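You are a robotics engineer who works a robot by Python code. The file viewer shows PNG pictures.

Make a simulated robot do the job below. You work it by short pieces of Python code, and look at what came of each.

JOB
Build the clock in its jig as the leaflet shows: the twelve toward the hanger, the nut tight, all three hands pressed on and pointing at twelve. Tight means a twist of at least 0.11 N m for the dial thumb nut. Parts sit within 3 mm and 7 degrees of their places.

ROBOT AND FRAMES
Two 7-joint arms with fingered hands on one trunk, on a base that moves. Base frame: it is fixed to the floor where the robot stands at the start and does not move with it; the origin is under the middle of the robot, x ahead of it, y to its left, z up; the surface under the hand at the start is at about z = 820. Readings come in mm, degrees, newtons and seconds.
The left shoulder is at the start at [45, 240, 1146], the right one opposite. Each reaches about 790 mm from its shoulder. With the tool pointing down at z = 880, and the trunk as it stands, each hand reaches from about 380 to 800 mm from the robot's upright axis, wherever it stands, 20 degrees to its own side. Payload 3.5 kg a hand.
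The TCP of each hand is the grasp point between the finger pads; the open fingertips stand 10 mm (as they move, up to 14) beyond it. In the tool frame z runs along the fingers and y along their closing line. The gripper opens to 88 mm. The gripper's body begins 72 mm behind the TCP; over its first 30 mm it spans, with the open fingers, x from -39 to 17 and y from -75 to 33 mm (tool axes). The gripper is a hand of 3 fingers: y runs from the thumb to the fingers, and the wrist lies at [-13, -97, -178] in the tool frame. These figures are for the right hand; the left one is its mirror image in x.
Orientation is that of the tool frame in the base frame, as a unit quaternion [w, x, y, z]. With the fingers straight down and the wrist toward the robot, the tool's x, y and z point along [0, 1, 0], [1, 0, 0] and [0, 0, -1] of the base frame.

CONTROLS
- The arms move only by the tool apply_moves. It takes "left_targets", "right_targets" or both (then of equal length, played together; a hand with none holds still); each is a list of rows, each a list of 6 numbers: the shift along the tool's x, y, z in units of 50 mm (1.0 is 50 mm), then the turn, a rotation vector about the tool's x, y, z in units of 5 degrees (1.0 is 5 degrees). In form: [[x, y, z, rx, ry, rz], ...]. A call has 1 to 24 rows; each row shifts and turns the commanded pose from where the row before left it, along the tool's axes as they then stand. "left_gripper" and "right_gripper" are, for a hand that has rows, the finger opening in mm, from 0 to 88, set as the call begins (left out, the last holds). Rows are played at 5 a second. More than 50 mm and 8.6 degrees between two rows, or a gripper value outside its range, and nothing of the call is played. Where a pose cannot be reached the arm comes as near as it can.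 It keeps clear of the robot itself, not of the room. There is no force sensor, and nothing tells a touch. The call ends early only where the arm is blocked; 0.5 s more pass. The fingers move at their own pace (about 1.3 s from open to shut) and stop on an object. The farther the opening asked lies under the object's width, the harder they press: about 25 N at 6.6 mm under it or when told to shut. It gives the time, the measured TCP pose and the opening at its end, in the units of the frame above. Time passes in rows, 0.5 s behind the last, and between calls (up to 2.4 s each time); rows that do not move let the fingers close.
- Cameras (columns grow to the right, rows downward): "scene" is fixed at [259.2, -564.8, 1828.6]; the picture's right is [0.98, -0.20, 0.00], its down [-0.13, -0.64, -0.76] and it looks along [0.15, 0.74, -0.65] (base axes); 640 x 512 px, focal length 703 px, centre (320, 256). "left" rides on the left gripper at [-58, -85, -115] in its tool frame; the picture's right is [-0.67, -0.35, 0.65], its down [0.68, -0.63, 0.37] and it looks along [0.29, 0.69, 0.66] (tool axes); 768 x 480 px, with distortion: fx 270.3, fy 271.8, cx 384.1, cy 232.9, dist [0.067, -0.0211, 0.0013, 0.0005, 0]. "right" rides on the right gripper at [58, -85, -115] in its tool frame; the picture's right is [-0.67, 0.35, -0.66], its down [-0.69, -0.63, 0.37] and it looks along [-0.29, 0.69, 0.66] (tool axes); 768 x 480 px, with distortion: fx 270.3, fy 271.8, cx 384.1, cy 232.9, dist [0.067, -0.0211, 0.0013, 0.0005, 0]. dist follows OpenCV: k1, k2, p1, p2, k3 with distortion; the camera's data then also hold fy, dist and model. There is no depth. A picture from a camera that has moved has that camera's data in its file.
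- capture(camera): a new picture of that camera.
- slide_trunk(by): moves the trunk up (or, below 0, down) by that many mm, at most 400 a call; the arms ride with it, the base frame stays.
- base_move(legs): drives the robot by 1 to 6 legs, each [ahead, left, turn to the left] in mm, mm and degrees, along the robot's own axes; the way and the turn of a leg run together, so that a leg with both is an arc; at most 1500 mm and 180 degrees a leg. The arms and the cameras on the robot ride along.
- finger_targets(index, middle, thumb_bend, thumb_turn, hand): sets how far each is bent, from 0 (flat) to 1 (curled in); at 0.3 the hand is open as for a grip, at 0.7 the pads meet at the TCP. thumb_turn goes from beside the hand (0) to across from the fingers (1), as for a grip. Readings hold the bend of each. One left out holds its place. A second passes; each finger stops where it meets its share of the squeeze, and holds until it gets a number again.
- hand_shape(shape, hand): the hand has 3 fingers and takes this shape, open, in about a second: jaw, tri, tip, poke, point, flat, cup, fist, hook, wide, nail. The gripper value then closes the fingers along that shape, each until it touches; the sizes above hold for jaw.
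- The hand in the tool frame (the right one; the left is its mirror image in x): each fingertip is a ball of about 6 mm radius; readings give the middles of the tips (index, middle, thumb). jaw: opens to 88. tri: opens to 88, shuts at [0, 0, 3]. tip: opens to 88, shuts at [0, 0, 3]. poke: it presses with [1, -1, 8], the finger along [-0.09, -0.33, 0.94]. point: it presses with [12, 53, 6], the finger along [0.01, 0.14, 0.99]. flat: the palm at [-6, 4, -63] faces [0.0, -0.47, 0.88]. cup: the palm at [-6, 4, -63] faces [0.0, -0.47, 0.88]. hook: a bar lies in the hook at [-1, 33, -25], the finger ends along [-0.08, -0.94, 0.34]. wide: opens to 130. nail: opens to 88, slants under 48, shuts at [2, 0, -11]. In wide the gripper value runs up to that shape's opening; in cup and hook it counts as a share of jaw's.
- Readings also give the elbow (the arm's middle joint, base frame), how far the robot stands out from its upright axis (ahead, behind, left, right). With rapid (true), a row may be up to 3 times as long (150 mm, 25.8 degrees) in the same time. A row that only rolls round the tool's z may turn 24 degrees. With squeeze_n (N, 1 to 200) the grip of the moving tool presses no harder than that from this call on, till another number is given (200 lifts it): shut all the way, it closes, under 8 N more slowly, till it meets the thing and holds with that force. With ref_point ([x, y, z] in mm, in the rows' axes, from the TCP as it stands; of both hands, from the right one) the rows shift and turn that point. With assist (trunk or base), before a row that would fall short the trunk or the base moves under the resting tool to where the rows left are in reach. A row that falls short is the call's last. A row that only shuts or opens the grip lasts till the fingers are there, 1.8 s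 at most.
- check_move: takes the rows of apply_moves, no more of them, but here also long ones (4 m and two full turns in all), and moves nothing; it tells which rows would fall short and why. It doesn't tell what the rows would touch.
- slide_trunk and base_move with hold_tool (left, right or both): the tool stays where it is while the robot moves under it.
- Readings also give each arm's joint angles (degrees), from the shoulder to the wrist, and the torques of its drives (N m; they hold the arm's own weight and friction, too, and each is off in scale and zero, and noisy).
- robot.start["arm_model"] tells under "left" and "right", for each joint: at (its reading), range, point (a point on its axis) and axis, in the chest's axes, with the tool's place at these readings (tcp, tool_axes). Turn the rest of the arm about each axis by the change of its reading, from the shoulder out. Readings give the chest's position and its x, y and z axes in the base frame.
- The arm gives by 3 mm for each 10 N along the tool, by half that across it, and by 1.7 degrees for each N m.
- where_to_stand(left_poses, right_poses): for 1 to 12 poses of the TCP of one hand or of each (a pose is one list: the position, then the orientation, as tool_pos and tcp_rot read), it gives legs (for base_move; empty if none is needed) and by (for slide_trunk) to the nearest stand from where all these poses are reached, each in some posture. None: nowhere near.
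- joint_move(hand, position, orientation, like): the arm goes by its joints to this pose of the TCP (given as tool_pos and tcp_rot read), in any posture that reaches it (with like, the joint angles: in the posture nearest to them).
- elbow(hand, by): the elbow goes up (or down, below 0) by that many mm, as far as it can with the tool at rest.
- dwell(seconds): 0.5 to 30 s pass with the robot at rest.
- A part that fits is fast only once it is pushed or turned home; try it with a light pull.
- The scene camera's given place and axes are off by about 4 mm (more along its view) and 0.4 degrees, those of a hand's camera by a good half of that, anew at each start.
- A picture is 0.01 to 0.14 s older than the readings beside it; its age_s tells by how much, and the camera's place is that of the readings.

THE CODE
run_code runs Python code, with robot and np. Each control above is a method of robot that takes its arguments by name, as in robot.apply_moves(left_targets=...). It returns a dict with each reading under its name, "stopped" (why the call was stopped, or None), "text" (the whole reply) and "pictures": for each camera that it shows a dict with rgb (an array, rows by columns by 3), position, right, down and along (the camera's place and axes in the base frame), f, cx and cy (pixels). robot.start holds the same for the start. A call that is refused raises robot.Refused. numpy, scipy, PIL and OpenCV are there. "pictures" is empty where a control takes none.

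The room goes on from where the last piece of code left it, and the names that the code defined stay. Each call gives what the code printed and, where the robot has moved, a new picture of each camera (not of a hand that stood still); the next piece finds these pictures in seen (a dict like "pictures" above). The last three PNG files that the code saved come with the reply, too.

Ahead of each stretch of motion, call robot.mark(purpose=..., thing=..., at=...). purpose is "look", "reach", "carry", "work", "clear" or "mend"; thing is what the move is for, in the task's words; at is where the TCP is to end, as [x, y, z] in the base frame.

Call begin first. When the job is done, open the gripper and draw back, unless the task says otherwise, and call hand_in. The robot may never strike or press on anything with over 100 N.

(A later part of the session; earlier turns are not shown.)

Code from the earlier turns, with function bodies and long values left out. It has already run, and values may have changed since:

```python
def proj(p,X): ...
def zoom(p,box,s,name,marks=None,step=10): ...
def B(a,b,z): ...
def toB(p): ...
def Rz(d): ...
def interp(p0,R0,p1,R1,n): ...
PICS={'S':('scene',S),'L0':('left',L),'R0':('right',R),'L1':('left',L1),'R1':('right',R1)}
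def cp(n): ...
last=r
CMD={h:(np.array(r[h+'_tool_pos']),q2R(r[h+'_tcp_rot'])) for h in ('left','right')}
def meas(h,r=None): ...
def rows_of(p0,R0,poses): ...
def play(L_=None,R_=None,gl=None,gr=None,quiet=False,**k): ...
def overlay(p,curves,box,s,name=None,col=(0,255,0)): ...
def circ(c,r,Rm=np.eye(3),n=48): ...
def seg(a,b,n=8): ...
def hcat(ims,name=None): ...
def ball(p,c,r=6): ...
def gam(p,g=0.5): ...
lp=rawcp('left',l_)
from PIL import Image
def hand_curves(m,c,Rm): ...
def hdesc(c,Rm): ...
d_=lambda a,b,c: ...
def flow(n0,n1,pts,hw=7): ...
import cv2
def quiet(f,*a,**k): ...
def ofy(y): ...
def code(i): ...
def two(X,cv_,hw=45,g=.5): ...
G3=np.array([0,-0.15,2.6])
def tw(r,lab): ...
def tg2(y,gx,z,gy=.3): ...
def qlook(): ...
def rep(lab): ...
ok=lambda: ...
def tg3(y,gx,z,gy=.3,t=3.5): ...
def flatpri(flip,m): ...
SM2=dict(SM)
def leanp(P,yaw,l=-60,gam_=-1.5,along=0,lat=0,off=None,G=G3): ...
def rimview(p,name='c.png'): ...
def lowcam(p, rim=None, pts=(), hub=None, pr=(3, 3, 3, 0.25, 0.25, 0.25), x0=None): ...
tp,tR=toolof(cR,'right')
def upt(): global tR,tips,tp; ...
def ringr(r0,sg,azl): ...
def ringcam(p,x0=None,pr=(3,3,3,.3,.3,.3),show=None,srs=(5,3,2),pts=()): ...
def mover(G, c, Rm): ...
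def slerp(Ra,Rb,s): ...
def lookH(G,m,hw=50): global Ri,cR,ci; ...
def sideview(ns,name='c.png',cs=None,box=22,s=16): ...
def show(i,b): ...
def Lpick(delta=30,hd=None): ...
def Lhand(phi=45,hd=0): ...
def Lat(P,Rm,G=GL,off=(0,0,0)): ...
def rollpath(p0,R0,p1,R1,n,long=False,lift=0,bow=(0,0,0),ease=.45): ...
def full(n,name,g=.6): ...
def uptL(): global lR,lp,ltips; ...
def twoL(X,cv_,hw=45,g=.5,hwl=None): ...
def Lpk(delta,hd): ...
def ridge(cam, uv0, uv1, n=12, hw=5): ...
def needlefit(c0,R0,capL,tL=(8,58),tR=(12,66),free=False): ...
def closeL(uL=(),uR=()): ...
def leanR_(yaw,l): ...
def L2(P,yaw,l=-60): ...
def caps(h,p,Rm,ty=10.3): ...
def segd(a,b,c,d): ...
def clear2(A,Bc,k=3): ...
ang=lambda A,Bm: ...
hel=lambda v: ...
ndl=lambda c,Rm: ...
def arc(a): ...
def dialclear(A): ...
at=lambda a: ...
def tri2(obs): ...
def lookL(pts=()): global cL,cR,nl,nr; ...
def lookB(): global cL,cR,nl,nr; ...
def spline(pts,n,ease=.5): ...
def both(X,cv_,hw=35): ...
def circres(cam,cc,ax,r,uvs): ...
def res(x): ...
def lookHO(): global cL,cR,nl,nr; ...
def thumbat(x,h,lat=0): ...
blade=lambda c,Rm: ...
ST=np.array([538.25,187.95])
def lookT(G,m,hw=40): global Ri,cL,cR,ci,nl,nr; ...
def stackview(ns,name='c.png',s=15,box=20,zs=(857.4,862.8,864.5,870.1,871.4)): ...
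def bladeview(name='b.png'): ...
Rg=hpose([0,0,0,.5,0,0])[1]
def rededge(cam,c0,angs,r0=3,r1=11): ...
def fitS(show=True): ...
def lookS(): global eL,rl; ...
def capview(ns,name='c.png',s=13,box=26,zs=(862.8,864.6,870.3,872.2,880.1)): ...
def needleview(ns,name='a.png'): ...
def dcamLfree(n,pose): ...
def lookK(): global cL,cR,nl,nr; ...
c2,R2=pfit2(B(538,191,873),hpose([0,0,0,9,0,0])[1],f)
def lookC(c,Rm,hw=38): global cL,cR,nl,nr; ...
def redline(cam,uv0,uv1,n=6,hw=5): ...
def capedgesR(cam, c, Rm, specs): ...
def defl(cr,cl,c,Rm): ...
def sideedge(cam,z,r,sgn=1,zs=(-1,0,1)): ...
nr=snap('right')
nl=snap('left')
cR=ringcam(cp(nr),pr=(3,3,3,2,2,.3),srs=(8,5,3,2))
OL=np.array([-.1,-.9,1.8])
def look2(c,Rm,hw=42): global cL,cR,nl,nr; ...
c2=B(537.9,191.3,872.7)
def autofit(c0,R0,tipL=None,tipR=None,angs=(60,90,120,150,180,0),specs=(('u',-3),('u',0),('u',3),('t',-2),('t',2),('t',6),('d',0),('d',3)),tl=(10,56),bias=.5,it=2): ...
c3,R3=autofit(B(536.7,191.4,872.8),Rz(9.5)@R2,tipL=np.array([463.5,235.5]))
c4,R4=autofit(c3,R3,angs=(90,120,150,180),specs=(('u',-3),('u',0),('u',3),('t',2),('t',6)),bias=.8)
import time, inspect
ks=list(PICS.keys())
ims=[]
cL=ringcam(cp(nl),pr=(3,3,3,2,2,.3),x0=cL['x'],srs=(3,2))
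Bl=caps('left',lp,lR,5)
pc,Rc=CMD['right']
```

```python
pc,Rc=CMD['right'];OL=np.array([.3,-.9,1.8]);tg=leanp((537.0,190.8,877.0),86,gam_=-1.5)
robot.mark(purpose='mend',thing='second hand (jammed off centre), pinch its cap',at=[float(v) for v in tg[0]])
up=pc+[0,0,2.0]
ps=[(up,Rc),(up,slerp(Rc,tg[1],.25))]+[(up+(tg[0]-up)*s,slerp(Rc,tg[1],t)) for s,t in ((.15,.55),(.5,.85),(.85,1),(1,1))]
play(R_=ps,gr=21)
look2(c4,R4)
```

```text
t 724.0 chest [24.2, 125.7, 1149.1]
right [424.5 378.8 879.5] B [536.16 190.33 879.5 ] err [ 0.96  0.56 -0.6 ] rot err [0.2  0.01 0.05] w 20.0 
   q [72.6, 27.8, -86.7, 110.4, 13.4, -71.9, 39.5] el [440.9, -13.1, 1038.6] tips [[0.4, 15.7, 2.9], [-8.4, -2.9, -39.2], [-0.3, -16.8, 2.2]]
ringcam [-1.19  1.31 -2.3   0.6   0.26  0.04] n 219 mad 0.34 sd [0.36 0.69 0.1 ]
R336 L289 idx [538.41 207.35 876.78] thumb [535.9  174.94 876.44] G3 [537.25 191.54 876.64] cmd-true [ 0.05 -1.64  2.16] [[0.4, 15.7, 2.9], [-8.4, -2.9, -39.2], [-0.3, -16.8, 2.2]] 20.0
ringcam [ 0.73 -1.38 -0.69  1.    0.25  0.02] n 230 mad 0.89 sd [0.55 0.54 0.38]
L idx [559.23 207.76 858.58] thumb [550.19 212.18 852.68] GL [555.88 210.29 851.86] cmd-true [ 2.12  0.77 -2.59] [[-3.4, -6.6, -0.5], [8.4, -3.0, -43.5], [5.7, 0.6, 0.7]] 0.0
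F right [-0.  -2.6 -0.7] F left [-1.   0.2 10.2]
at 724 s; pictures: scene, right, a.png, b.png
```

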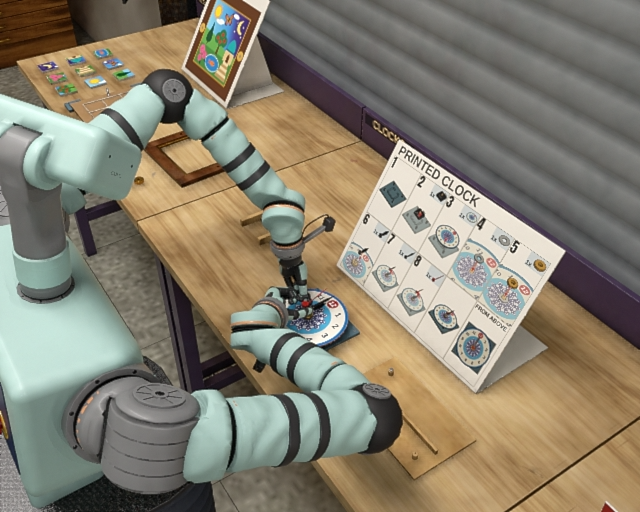

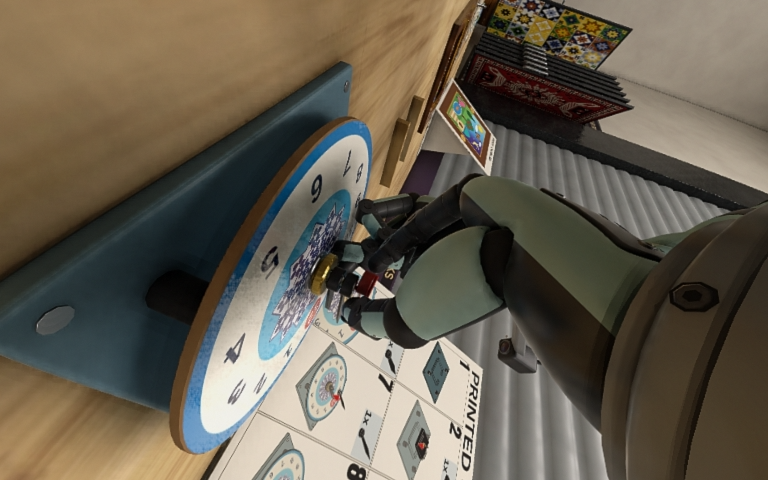

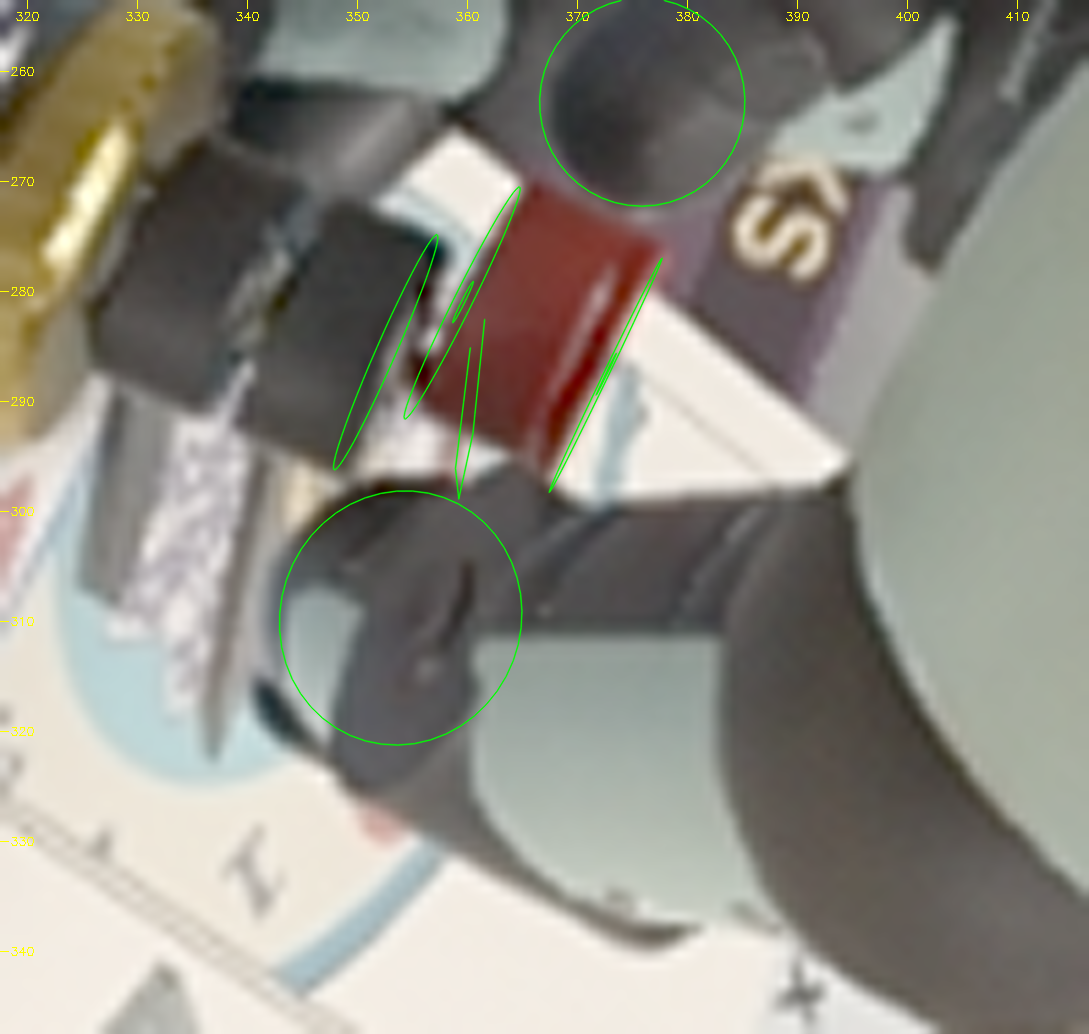

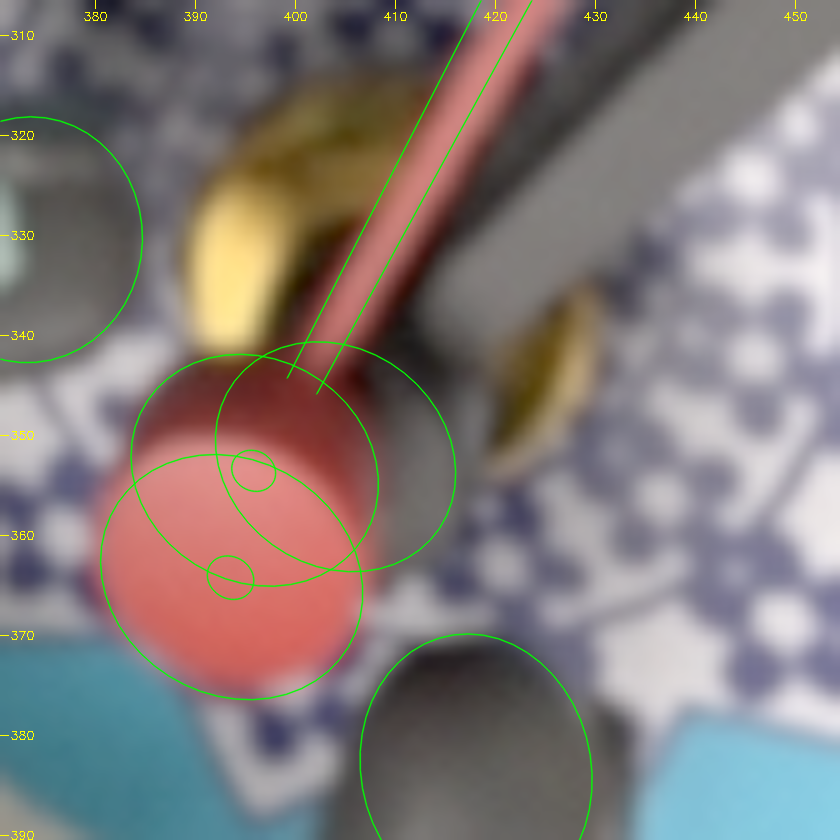

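```python
Image.fromarray(hcat([zoom(gam(cL,.7),(440,215,490,265),12,None),zoom(gam(cR,.4),(340,262,385,305),16,None)])).save('c.png')
c5,R5=autofit(c4+d_(.5,0,0),Rz(-1)@R4,angs=(60,90,120,150,180,210,240,270,300,330),specs=(('u',-3),('u',0),('u',3),('t',-2),('t',2),('t',5),('d',0),('d',3)))
print('pin in hub frame',((np.array([B(*ST,877.8),B(*ST,872.5)])-c5)@R5).round(1))
two(B(*ST,876)+d_(8,0,0),hand_curves(SM2,c5,R5)+[circ(B(*ST,870.3),6.1)],hw=42)
```

```text
foot [535.74 191.18 872.7 ] heading 15.9 blade rise 0.8 axis [ 0.   -0.06  1.  ] 
  sd [0.2 0.2 0.3 2.5 2.1 0.4] res [ -0.3  -0.6  -0.8  -0.6  -0.8  -0.5  -6.4 -21.5 -18.1  -4.2   0.7  -0.3   0.3   0.6   0.4  -0.4  -0.4   0.3   0.2   0.4   0.1   0.1   0.3  -2.7  -1.6   0.4]
pin in hub frame [[ 1.6 -3.5  5.3]
 [ 1.5 -3.8 -0. ]]
at 724 s; pictures: c.png, a.png, b.png
```

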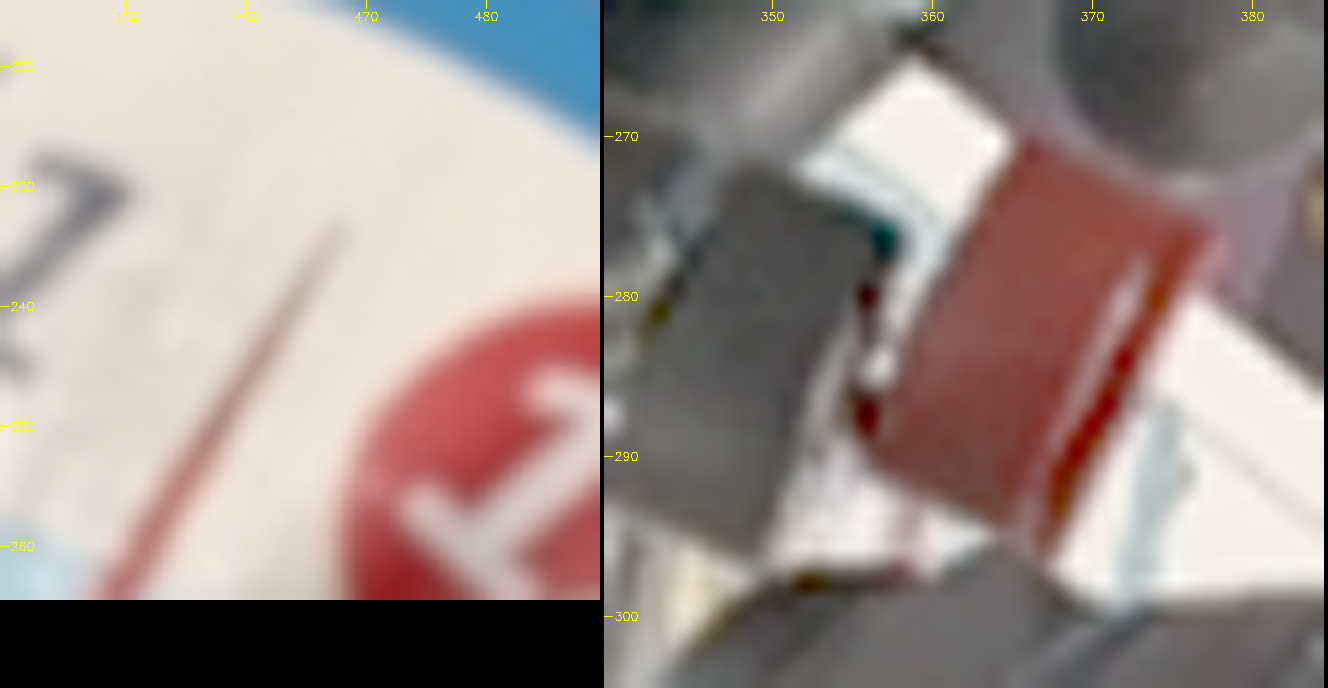

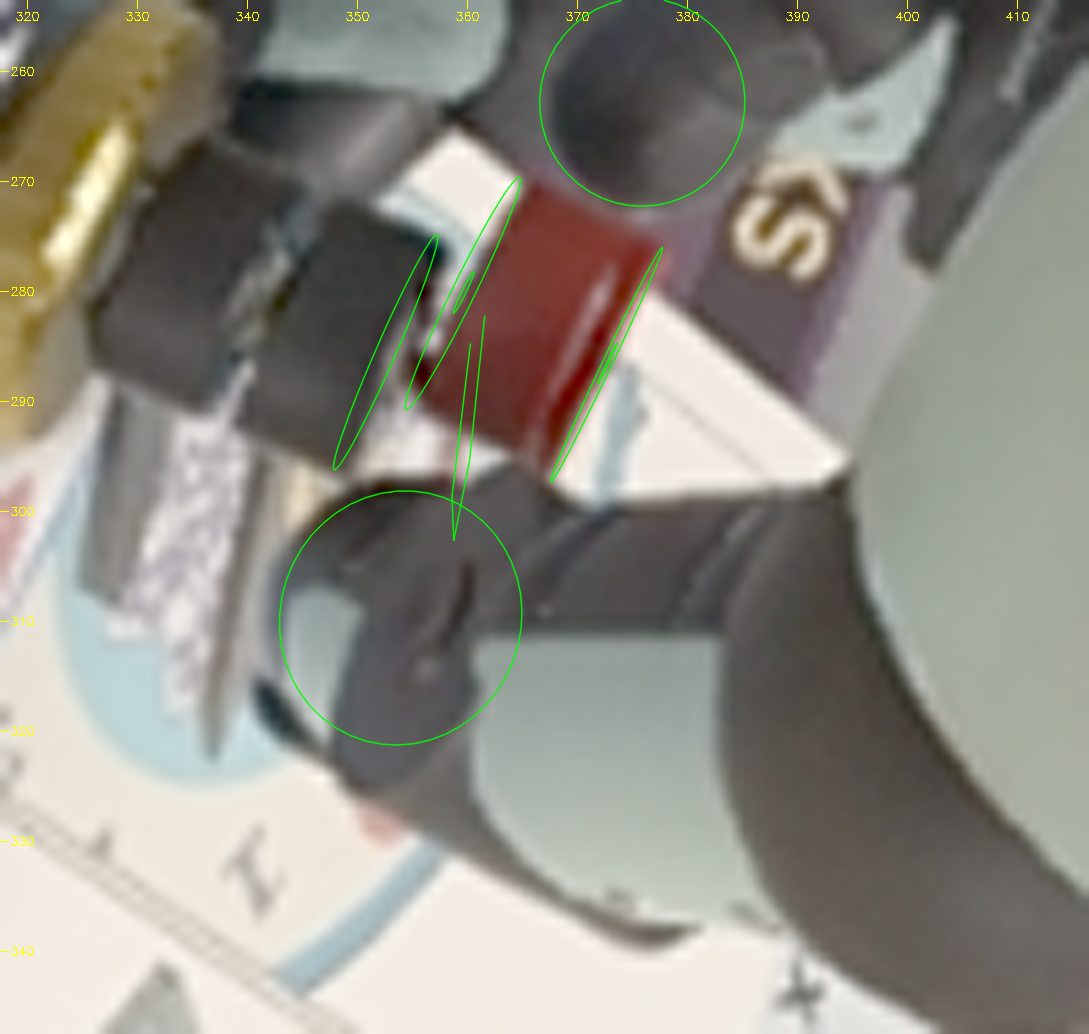

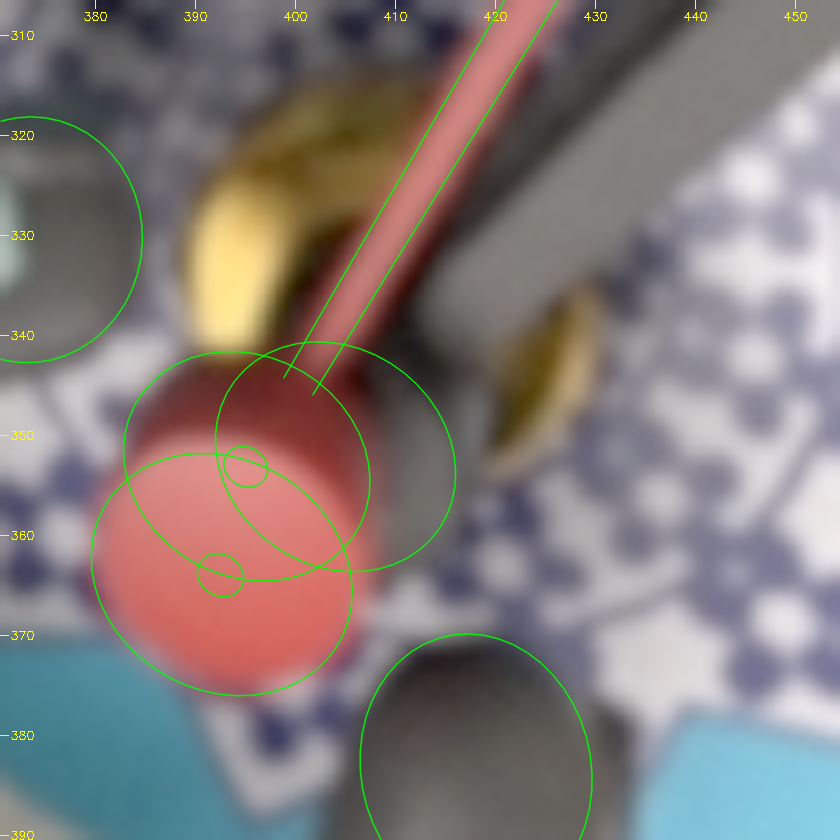

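```python
c5=B(536.0,191.0,872.7);pc,Rc=CMD['right'];pl,Rl=CMD['left'];rF=last;nl0,nr0=nl,nr
play(R_=[(pc+d_(-.3,0,.5),Rc)]*4,L_=[(pl-[0,0,z],Rl) for z in (1,2,2.5,2.5)],gr=0,squeeze_n=18)
r0=rF
look2(c5,R5)
PF=[(601,331),(583,329),(412,164),(480,60),(560,70),(525,310),(440,426),(490,409),(320,345),(432,234),(380,232),(480,275),(450,254)]
print('jig3 bench leaflet | dial 1,4,3,7,11,10 | minute needle',flow(nl0,nl,PF,hw=6).round(1).tolist())
```

```text
t 728.6 chest [22.4, 126.8, 1148.9]
left [435.9 406.8 852.8] B [557.29 211.94 852.8 ] err [-0.26 -1.25  4.3 ] rot err [ 0.35 -0.05 -0.19] w 0.0 
   q [114.2, 42.2, -130.9, 95.5, -67.2, 40.9, -51.7] el [219.4, 535.8, 1254.6] tips [[-3.4, -6.6, -0.5], [6.8, -3.2, -43.7], [5.7, 0.9, 1.7]]
right [423.5 378.2 878.8] B [535.01 190.15 878.8 ] err [ 0.23  0.07 -1.8 ] rot err [ 0.25 -0.04  0.22] w 6.7 
   q [72.6, 27.8, -86.7, 110.5, 13.4, -71.9, 39.5] el [440.9, -13.1, 1038.6] tips [[1.3, 8.9, 3.1], [-6.4, -3.4, -46.5], [0.9, -10.0, 1.8]]
ringcam [-0.65  0.98 -2.2   0.55  0.15  0.03] n 219 mad 0.34 sd [0.36 0.69 0.1 ]
R337 L290 idx [536.48 200.65 876.02] thumb [534.28 181.83 876.25] G3 [536.08 191.55 877.03] cmd-true [ 0.92 -1.65  2.27] [[1.3, 8.9, 3.1], [-6.4, -3.4, -46.5], [0.9, -10.0, 1.8]] 6.7
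ringcam [ 0.33 -1.28 -0.73  1.01  0.27  0.02] n 241 mad 0.89 sd [0.5  0.53 0.35]
L idx [559.5  208.14 858.  ] thumb [550.46 212.08 851.18] GL [556.15 210.67 851.28] cmd-true [ 1.85  0.39 -4.52] [[-3.4, -6.6, -0.5], [6.8, -3.2, -43.7], [5.7, 0.9, 1.7]] 0.0
F right [ 1.2  2.3 -2.4] F left [-3.1  2.1 16.3]
jig3 bench leaflet | dial 1,4,3,7,11,10 | minute needle [[1.2999999523162842, 2.299999952316284], [0.800000011920929, 1.7999999523162842], [0.30000001192092896, 0.699999988079071], [-0.4000000059604645, 0.10000000149011612], [-0.10000000149011612, -0.20000000298023224], [0.5, 1.7000000476837158], [-0.20000000298023224, 1.7999999523162842], [0.0, 2.0], [4.0, 14.399999618530273], [0.20000000298023224, 1.0], [0.6000000238418579, 0.4000000059604645], [0.4000000059604645, 1.2999999523162842], [-5.099999904632568, -3.700000047683716]]
at 729 s; pictures: scene, right, a.png, b.png
```

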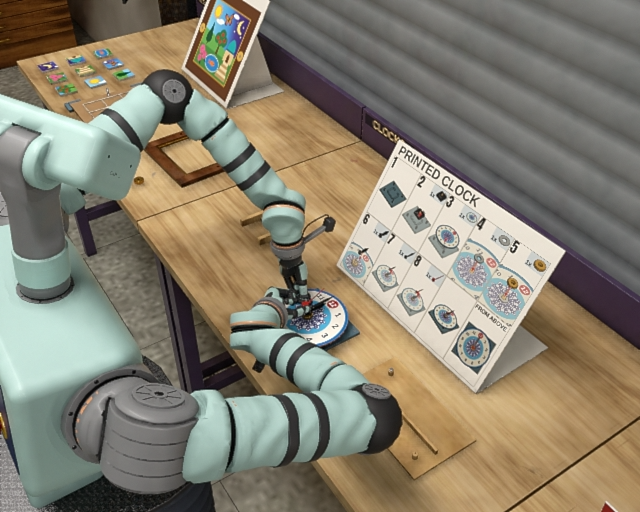

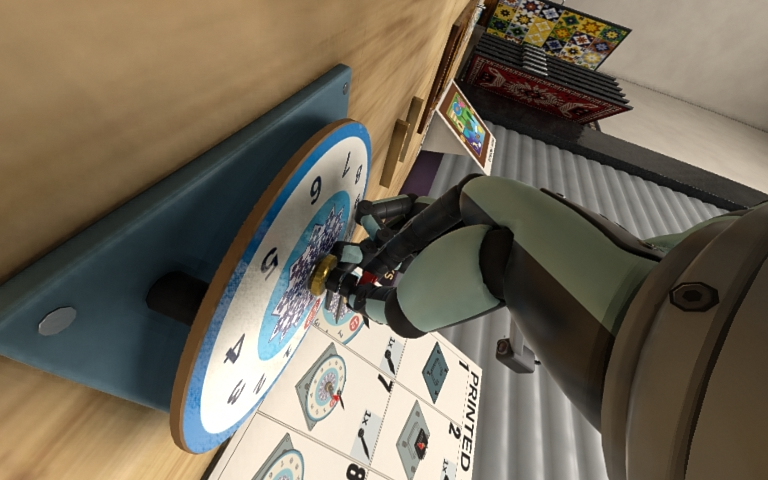

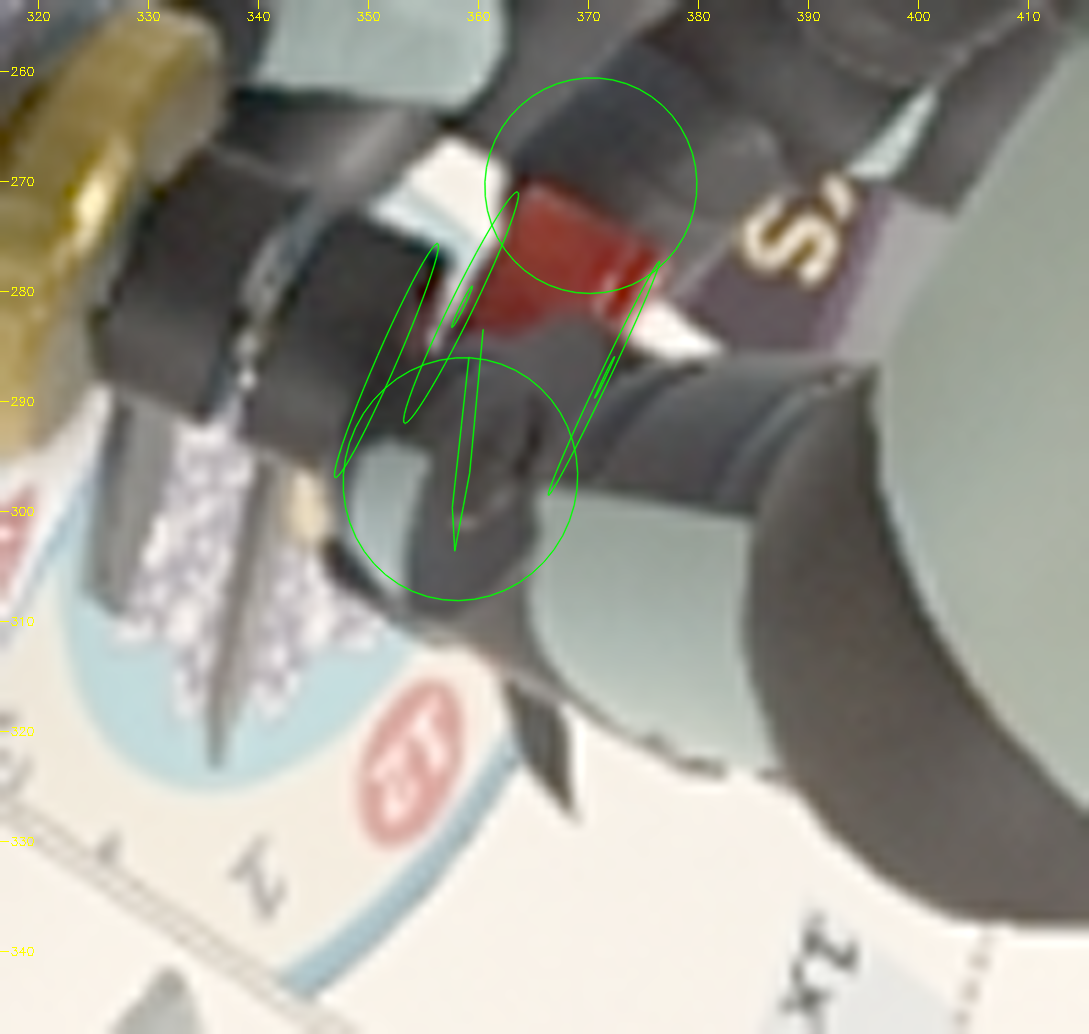

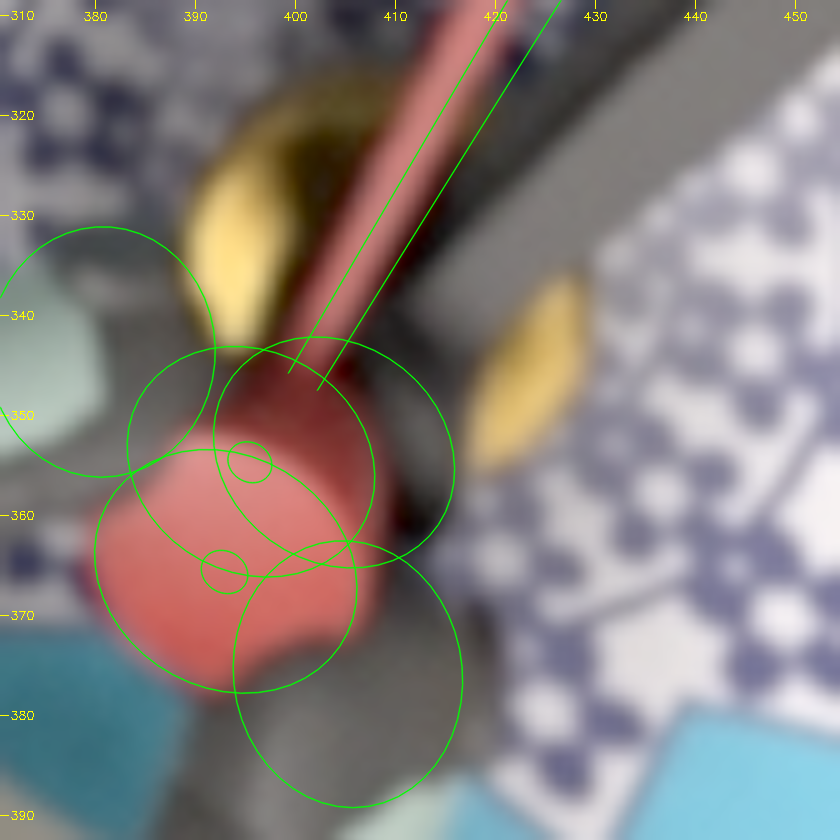

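```python
c6,R6=c5,Rz(3.6)@R5;GS=(tR.T@(c6-tp),tR.T@R6);pc,Rc=CMD['right'];nl0,nr0=nl,nr;pP=pc.copy()
u_=d_(np.cos(np.radians(107)),np.sin(np.radians(107)),.42)
robot.mark(purpose='mend',thing='second hand (jammed off centre), ease it off the pin',at=[float(v) for v in pc+u_*4])
play(R_=[(pc+u_*s,Rc) for s in (1,2,3,4)])
look2(c6,R6);print('by G',hdesc(tp+tR@GS[0],tR@GS[1]))
PF=[(601,332),(583,330),(412,164),(480,60),(560,70),(525,311),(440,427),(490,410),(432,235),(380,232),(480,276),(445,250)]
def fl(a,b):print('jig3 bench leaflet | dial 1,4,3,11,10 | minute needle',[[round(float(v),1) for v in x] for x in flow(a,b,PF,hw=6)])
fl(nl0,nl)
```

```text
t 729.8 chest [23.5, 125.5, 1149.6]
right [421.7 379.1 880.8] B [533.68 191.66 880.8 ] err [ 0.96 -2.13 -1.48] rot err [0.2  0.01 0.05] w 6.4 
   q [72.6, 27.5, -86.5, 110.5, 13.7, -72.4, 39.4] el [441.4, -10.7, 1038.8] tips [[1.3, 7.5, 2.5], [-7.3, -2.2, -49.0], [1.3, -11.4, 2.4]]
ringcam [-0.68  2.   -1.77  0.8   0.2   0.05] n 222 mad 0.34 sd [0.36 0.71 0.1 ]
R338 L291 idx [535.16 200.26 876.91] thumb [533.8  181.42 876.14] G3 [535.38 192.54 877.65] cmd-true [0.45 1.19 3.33] [[1.3, 7.5, 2.5], [-7.3, -2.2, -49.0], [1.3, -11.4, 2.4]] 6.4
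ringcam [ 0.57 -1.72 -1.14  1.08  0.41  0.02] n 246 mad 0.90 sd [0.5  0.53 0.35]
L idx [559.73 207.98 857.67] thumb [550.66 211.93 850.88] GL [556.35 210.53 850.97] cmd-true [ 1.65  0.53 -4.2 ] [[-3.4, -6.6, -0.5], [6.8, -3.2, -43.7], [5.7, 0.9, 1.7]] 0.0
F right [ 3.3  0.3 -6.4] F left [-4.2  3.  16.7]
by G foot [535.29 191.99 873.32] heading 19.5 blade rise 0.8 axis [ 0.01 -0.06  1.  ]
jig3 bench leaflet | dial 1,4,3,11,10 | minute needle [[-0.5, -0.4], [-0.2, 0.1], [-0.2, 0.3], [1.0, 0.5], [-0.6, -0.1], [-0.2, 0.6], [-0.6, 0.7], [-0.4, 0.8], [-0.3, 0.1], [-0.3, 0.2], [-0.2, 0.4], [-0.6, -0.4]]
at 730 s; pictures: scene, a.png, b.png
```

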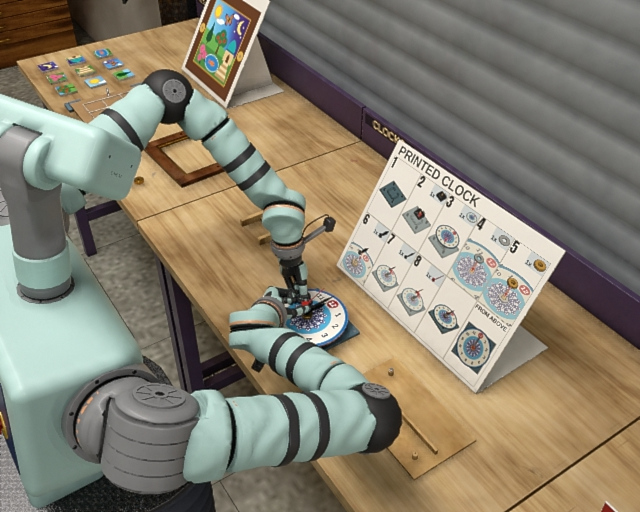

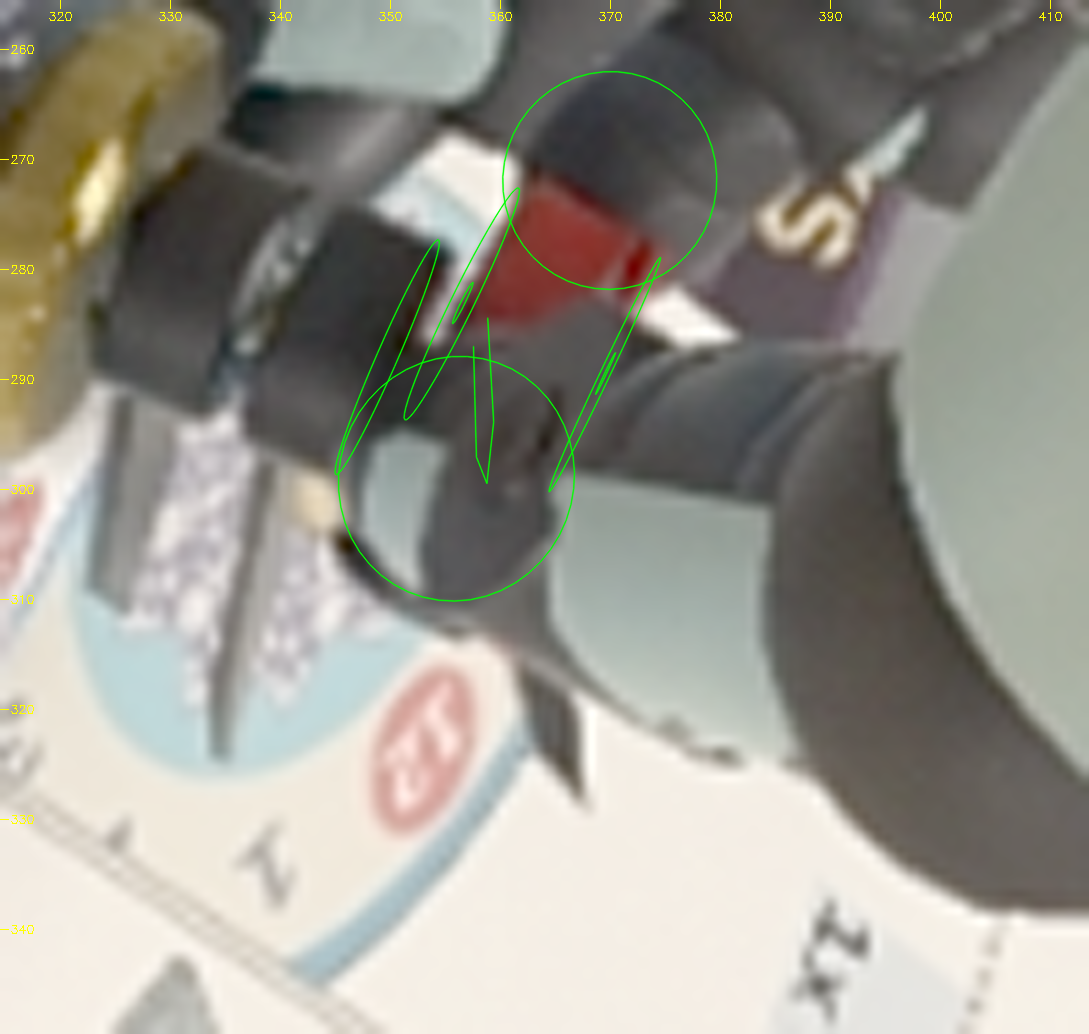

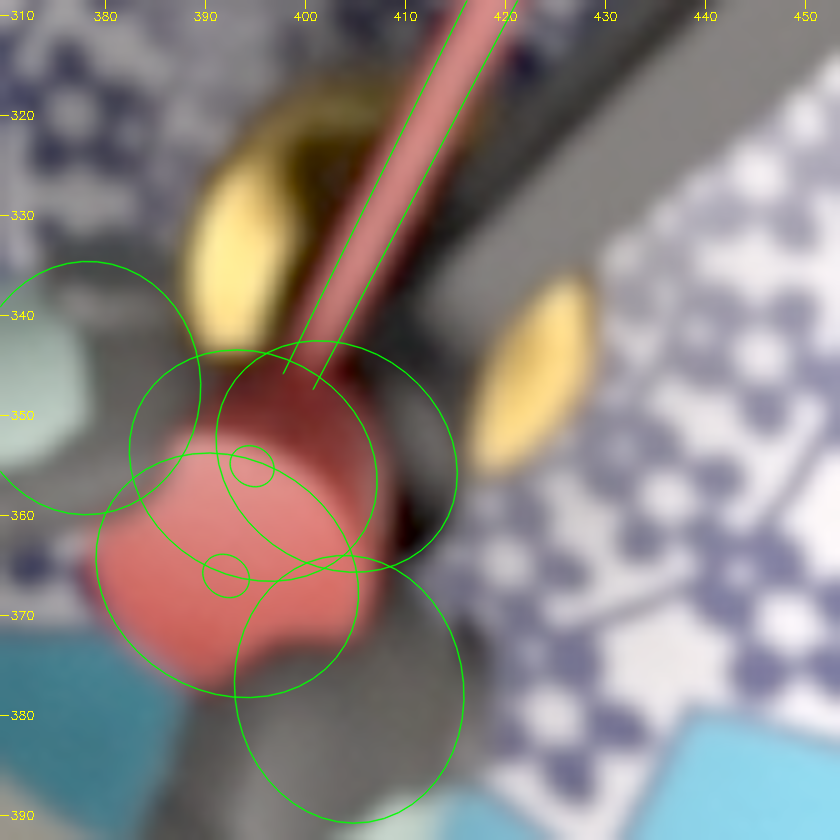

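```python
for n_,c_,R_ in (('c2',c2,R2),('c3',c3,R3),('c4',c4,R4),('c5',c5,R5)):print(n_,hdesc(c_,R_))
ims=[];ims2=[]
for n in ('L284','L285','L286','L287','L289','L290','L291'):
    c=quiet(ringcam,cp(n),pr=(3,3,3,2,2,.3),srs=(8,5,3,2,2));uv=proj(c,B(*ST,876))[0].astype(int)
    im=overlay(gam(c,.6),hand_curves(SM2,c5,R5)[:3],(uv[0]-28,uv[1]-135,uv[0]+72,uv[1]+25),4);cv2.putText(im,n,(40,60),0,.7,(255,0,0),2);ims.append(im)
Image.fromarray(np.vstack([hcat(ims[:4]),hcat(ims[3:])])).save('a.png')
```

```text
c2 foot [537.9 191.3 872.7] heading 9.4 blade rise 0.2 axis [ 0.01 -0.06  1.  ]
c3 foot [536.1  191.2  872.82] heading 19.7 blade rise 0.7 axis [ 0.02 -0.1   1.  ]
c4 foot [536.01 190.84 872.85] heading 18.5 blade rise -0.0 axis [ 0.02 -0.05  1.  ]
c5 foot [536.  191.  872.7] heading 15.9 blade rise 0.8 axis [ 0.   -0.06  1.  ]
at 730 s; pictures: a.png
```

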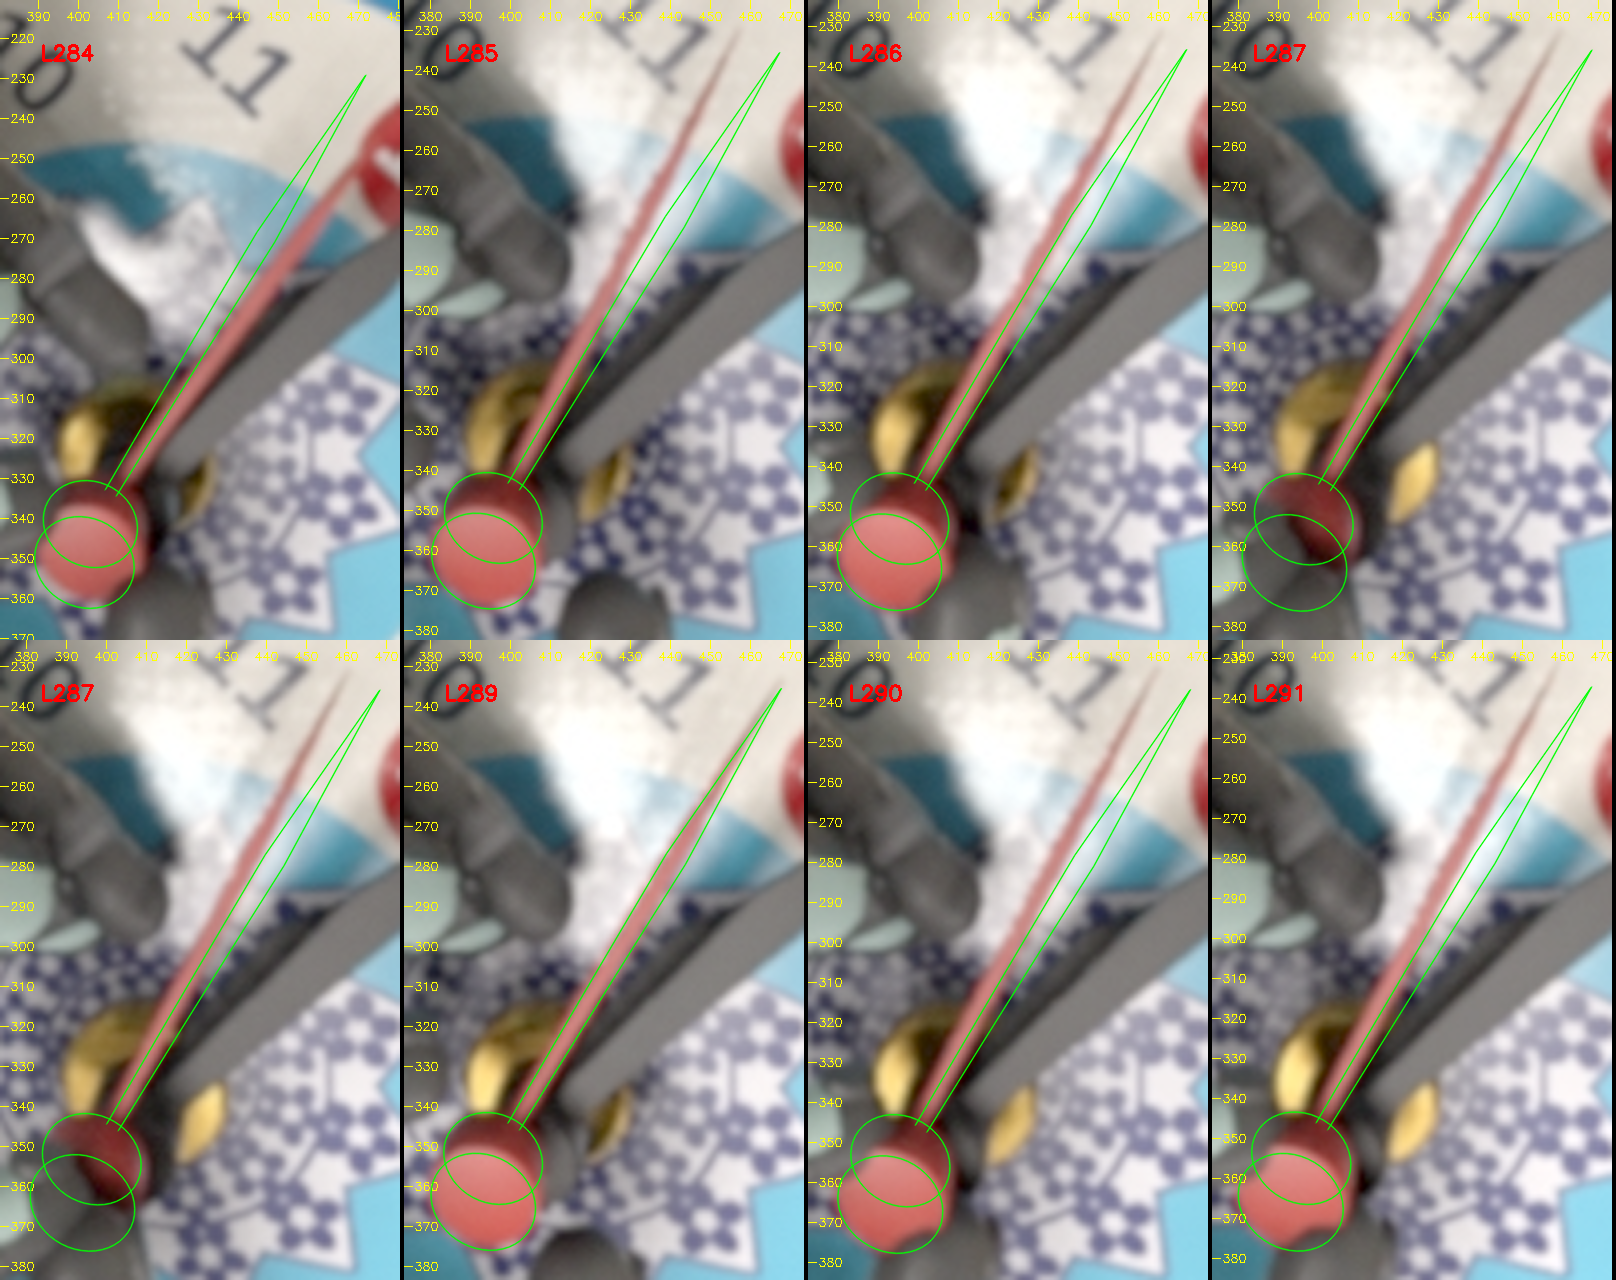

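```python
pc,Rc=CMD['right'];pl,Rl=CMD['left'];nl0,nr0=nl,nr
u_=d_(0,1,.12)
play(R_=[(pc+u_*s,Rc) for s in (.5,1.5,2.5,3.5,4.5)],L_=[(pl-[0,0,z],Rl) for z in (1,2,2.5)],squeeze_n=21)
look2(c6,R6);fl(nl0,nl)
```

```text
t 733.5 chest [20.2, 124.0, 1149.3]
left [435.7 406.8 852.6] B [557.11 212.02 852.6 ] err [-0.46 -1.25  6.6 ] rot err [ 0.6  -0.04 -0.29] w 0.0 
   q [113.8, 42.1, -130.8, 94.9, -67.2, 41.1, -52.3] el [220.1, 539.3, 1251.4] tips [[-3.4, -6.6, -0.5], [8.1, -2.8, -43.8], [6.4, -0.3, 2.2]]
right [412.6 381.7 883.3] B [526.24 197.51 883.3 ] err [-6.44 -3.7   0.48] rot err [0.19 0.11 0.06] w 5.2 
   q [72.6, 26.4, -86.2, 110.2, 14.5, -73.2, 39.3] el [436.4, -8.1, 1039.5] tips [[1.8, 0.0, 0.5], [-6.9, -2.4, -43.1], [5.7, -5.2, 1.0]]
ringcam [-0.53  1.47 -1.91  0.65  0.14  0.04] n 228 mad 0.37 sd [0.33 0.73 0.11]
R339 L292 idx [526.55 198.53 879.87] thumb [524.69 193.6  876.03] G3 [529.26 198.17 880.37] cmd-true [6.57 0.05 1.15] [[1.8, 0.0, 0.5], [-6.9, -2.4, -43.1], [5.7, -5.2, 1.0]] 5.2
ringcam [-1.15 -1.86 -1.05  1.03  0.12  0.01] n 257 mad 0.97 sd [0.49 0.54 0.34]
L idx [559.17 207.93 857.79] thumb [549.45 210.72 851.41] GL [555.85 210.5  851.07] cmd-true [ 2.15  0.56 -6.8 ] [[-3.4, -6.6, -0.5], [8.1, -2.8, -43.8], [6.4, -0.3, 2.2]] 0.0
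F right [-14.4  -6.3   0.5] F left [-0.2  4.  20.1]
jig3 bench leaflet | dial 1,4,3,11,10 | minute needle [[1.6, 0.3], [1.2, -0.4], [0.1, -0.3], [-1.5, -0.5], [-28.2, -24.9], [0.7, -1.3], [1.2, -0.1], [1.2, -0.6], [0.2, -0.7], [0.2, -0.7], [0.3, -1.3], [-1.2, -1.9]]
at 734 s; pictures: scene, right, a.png, b.png
```

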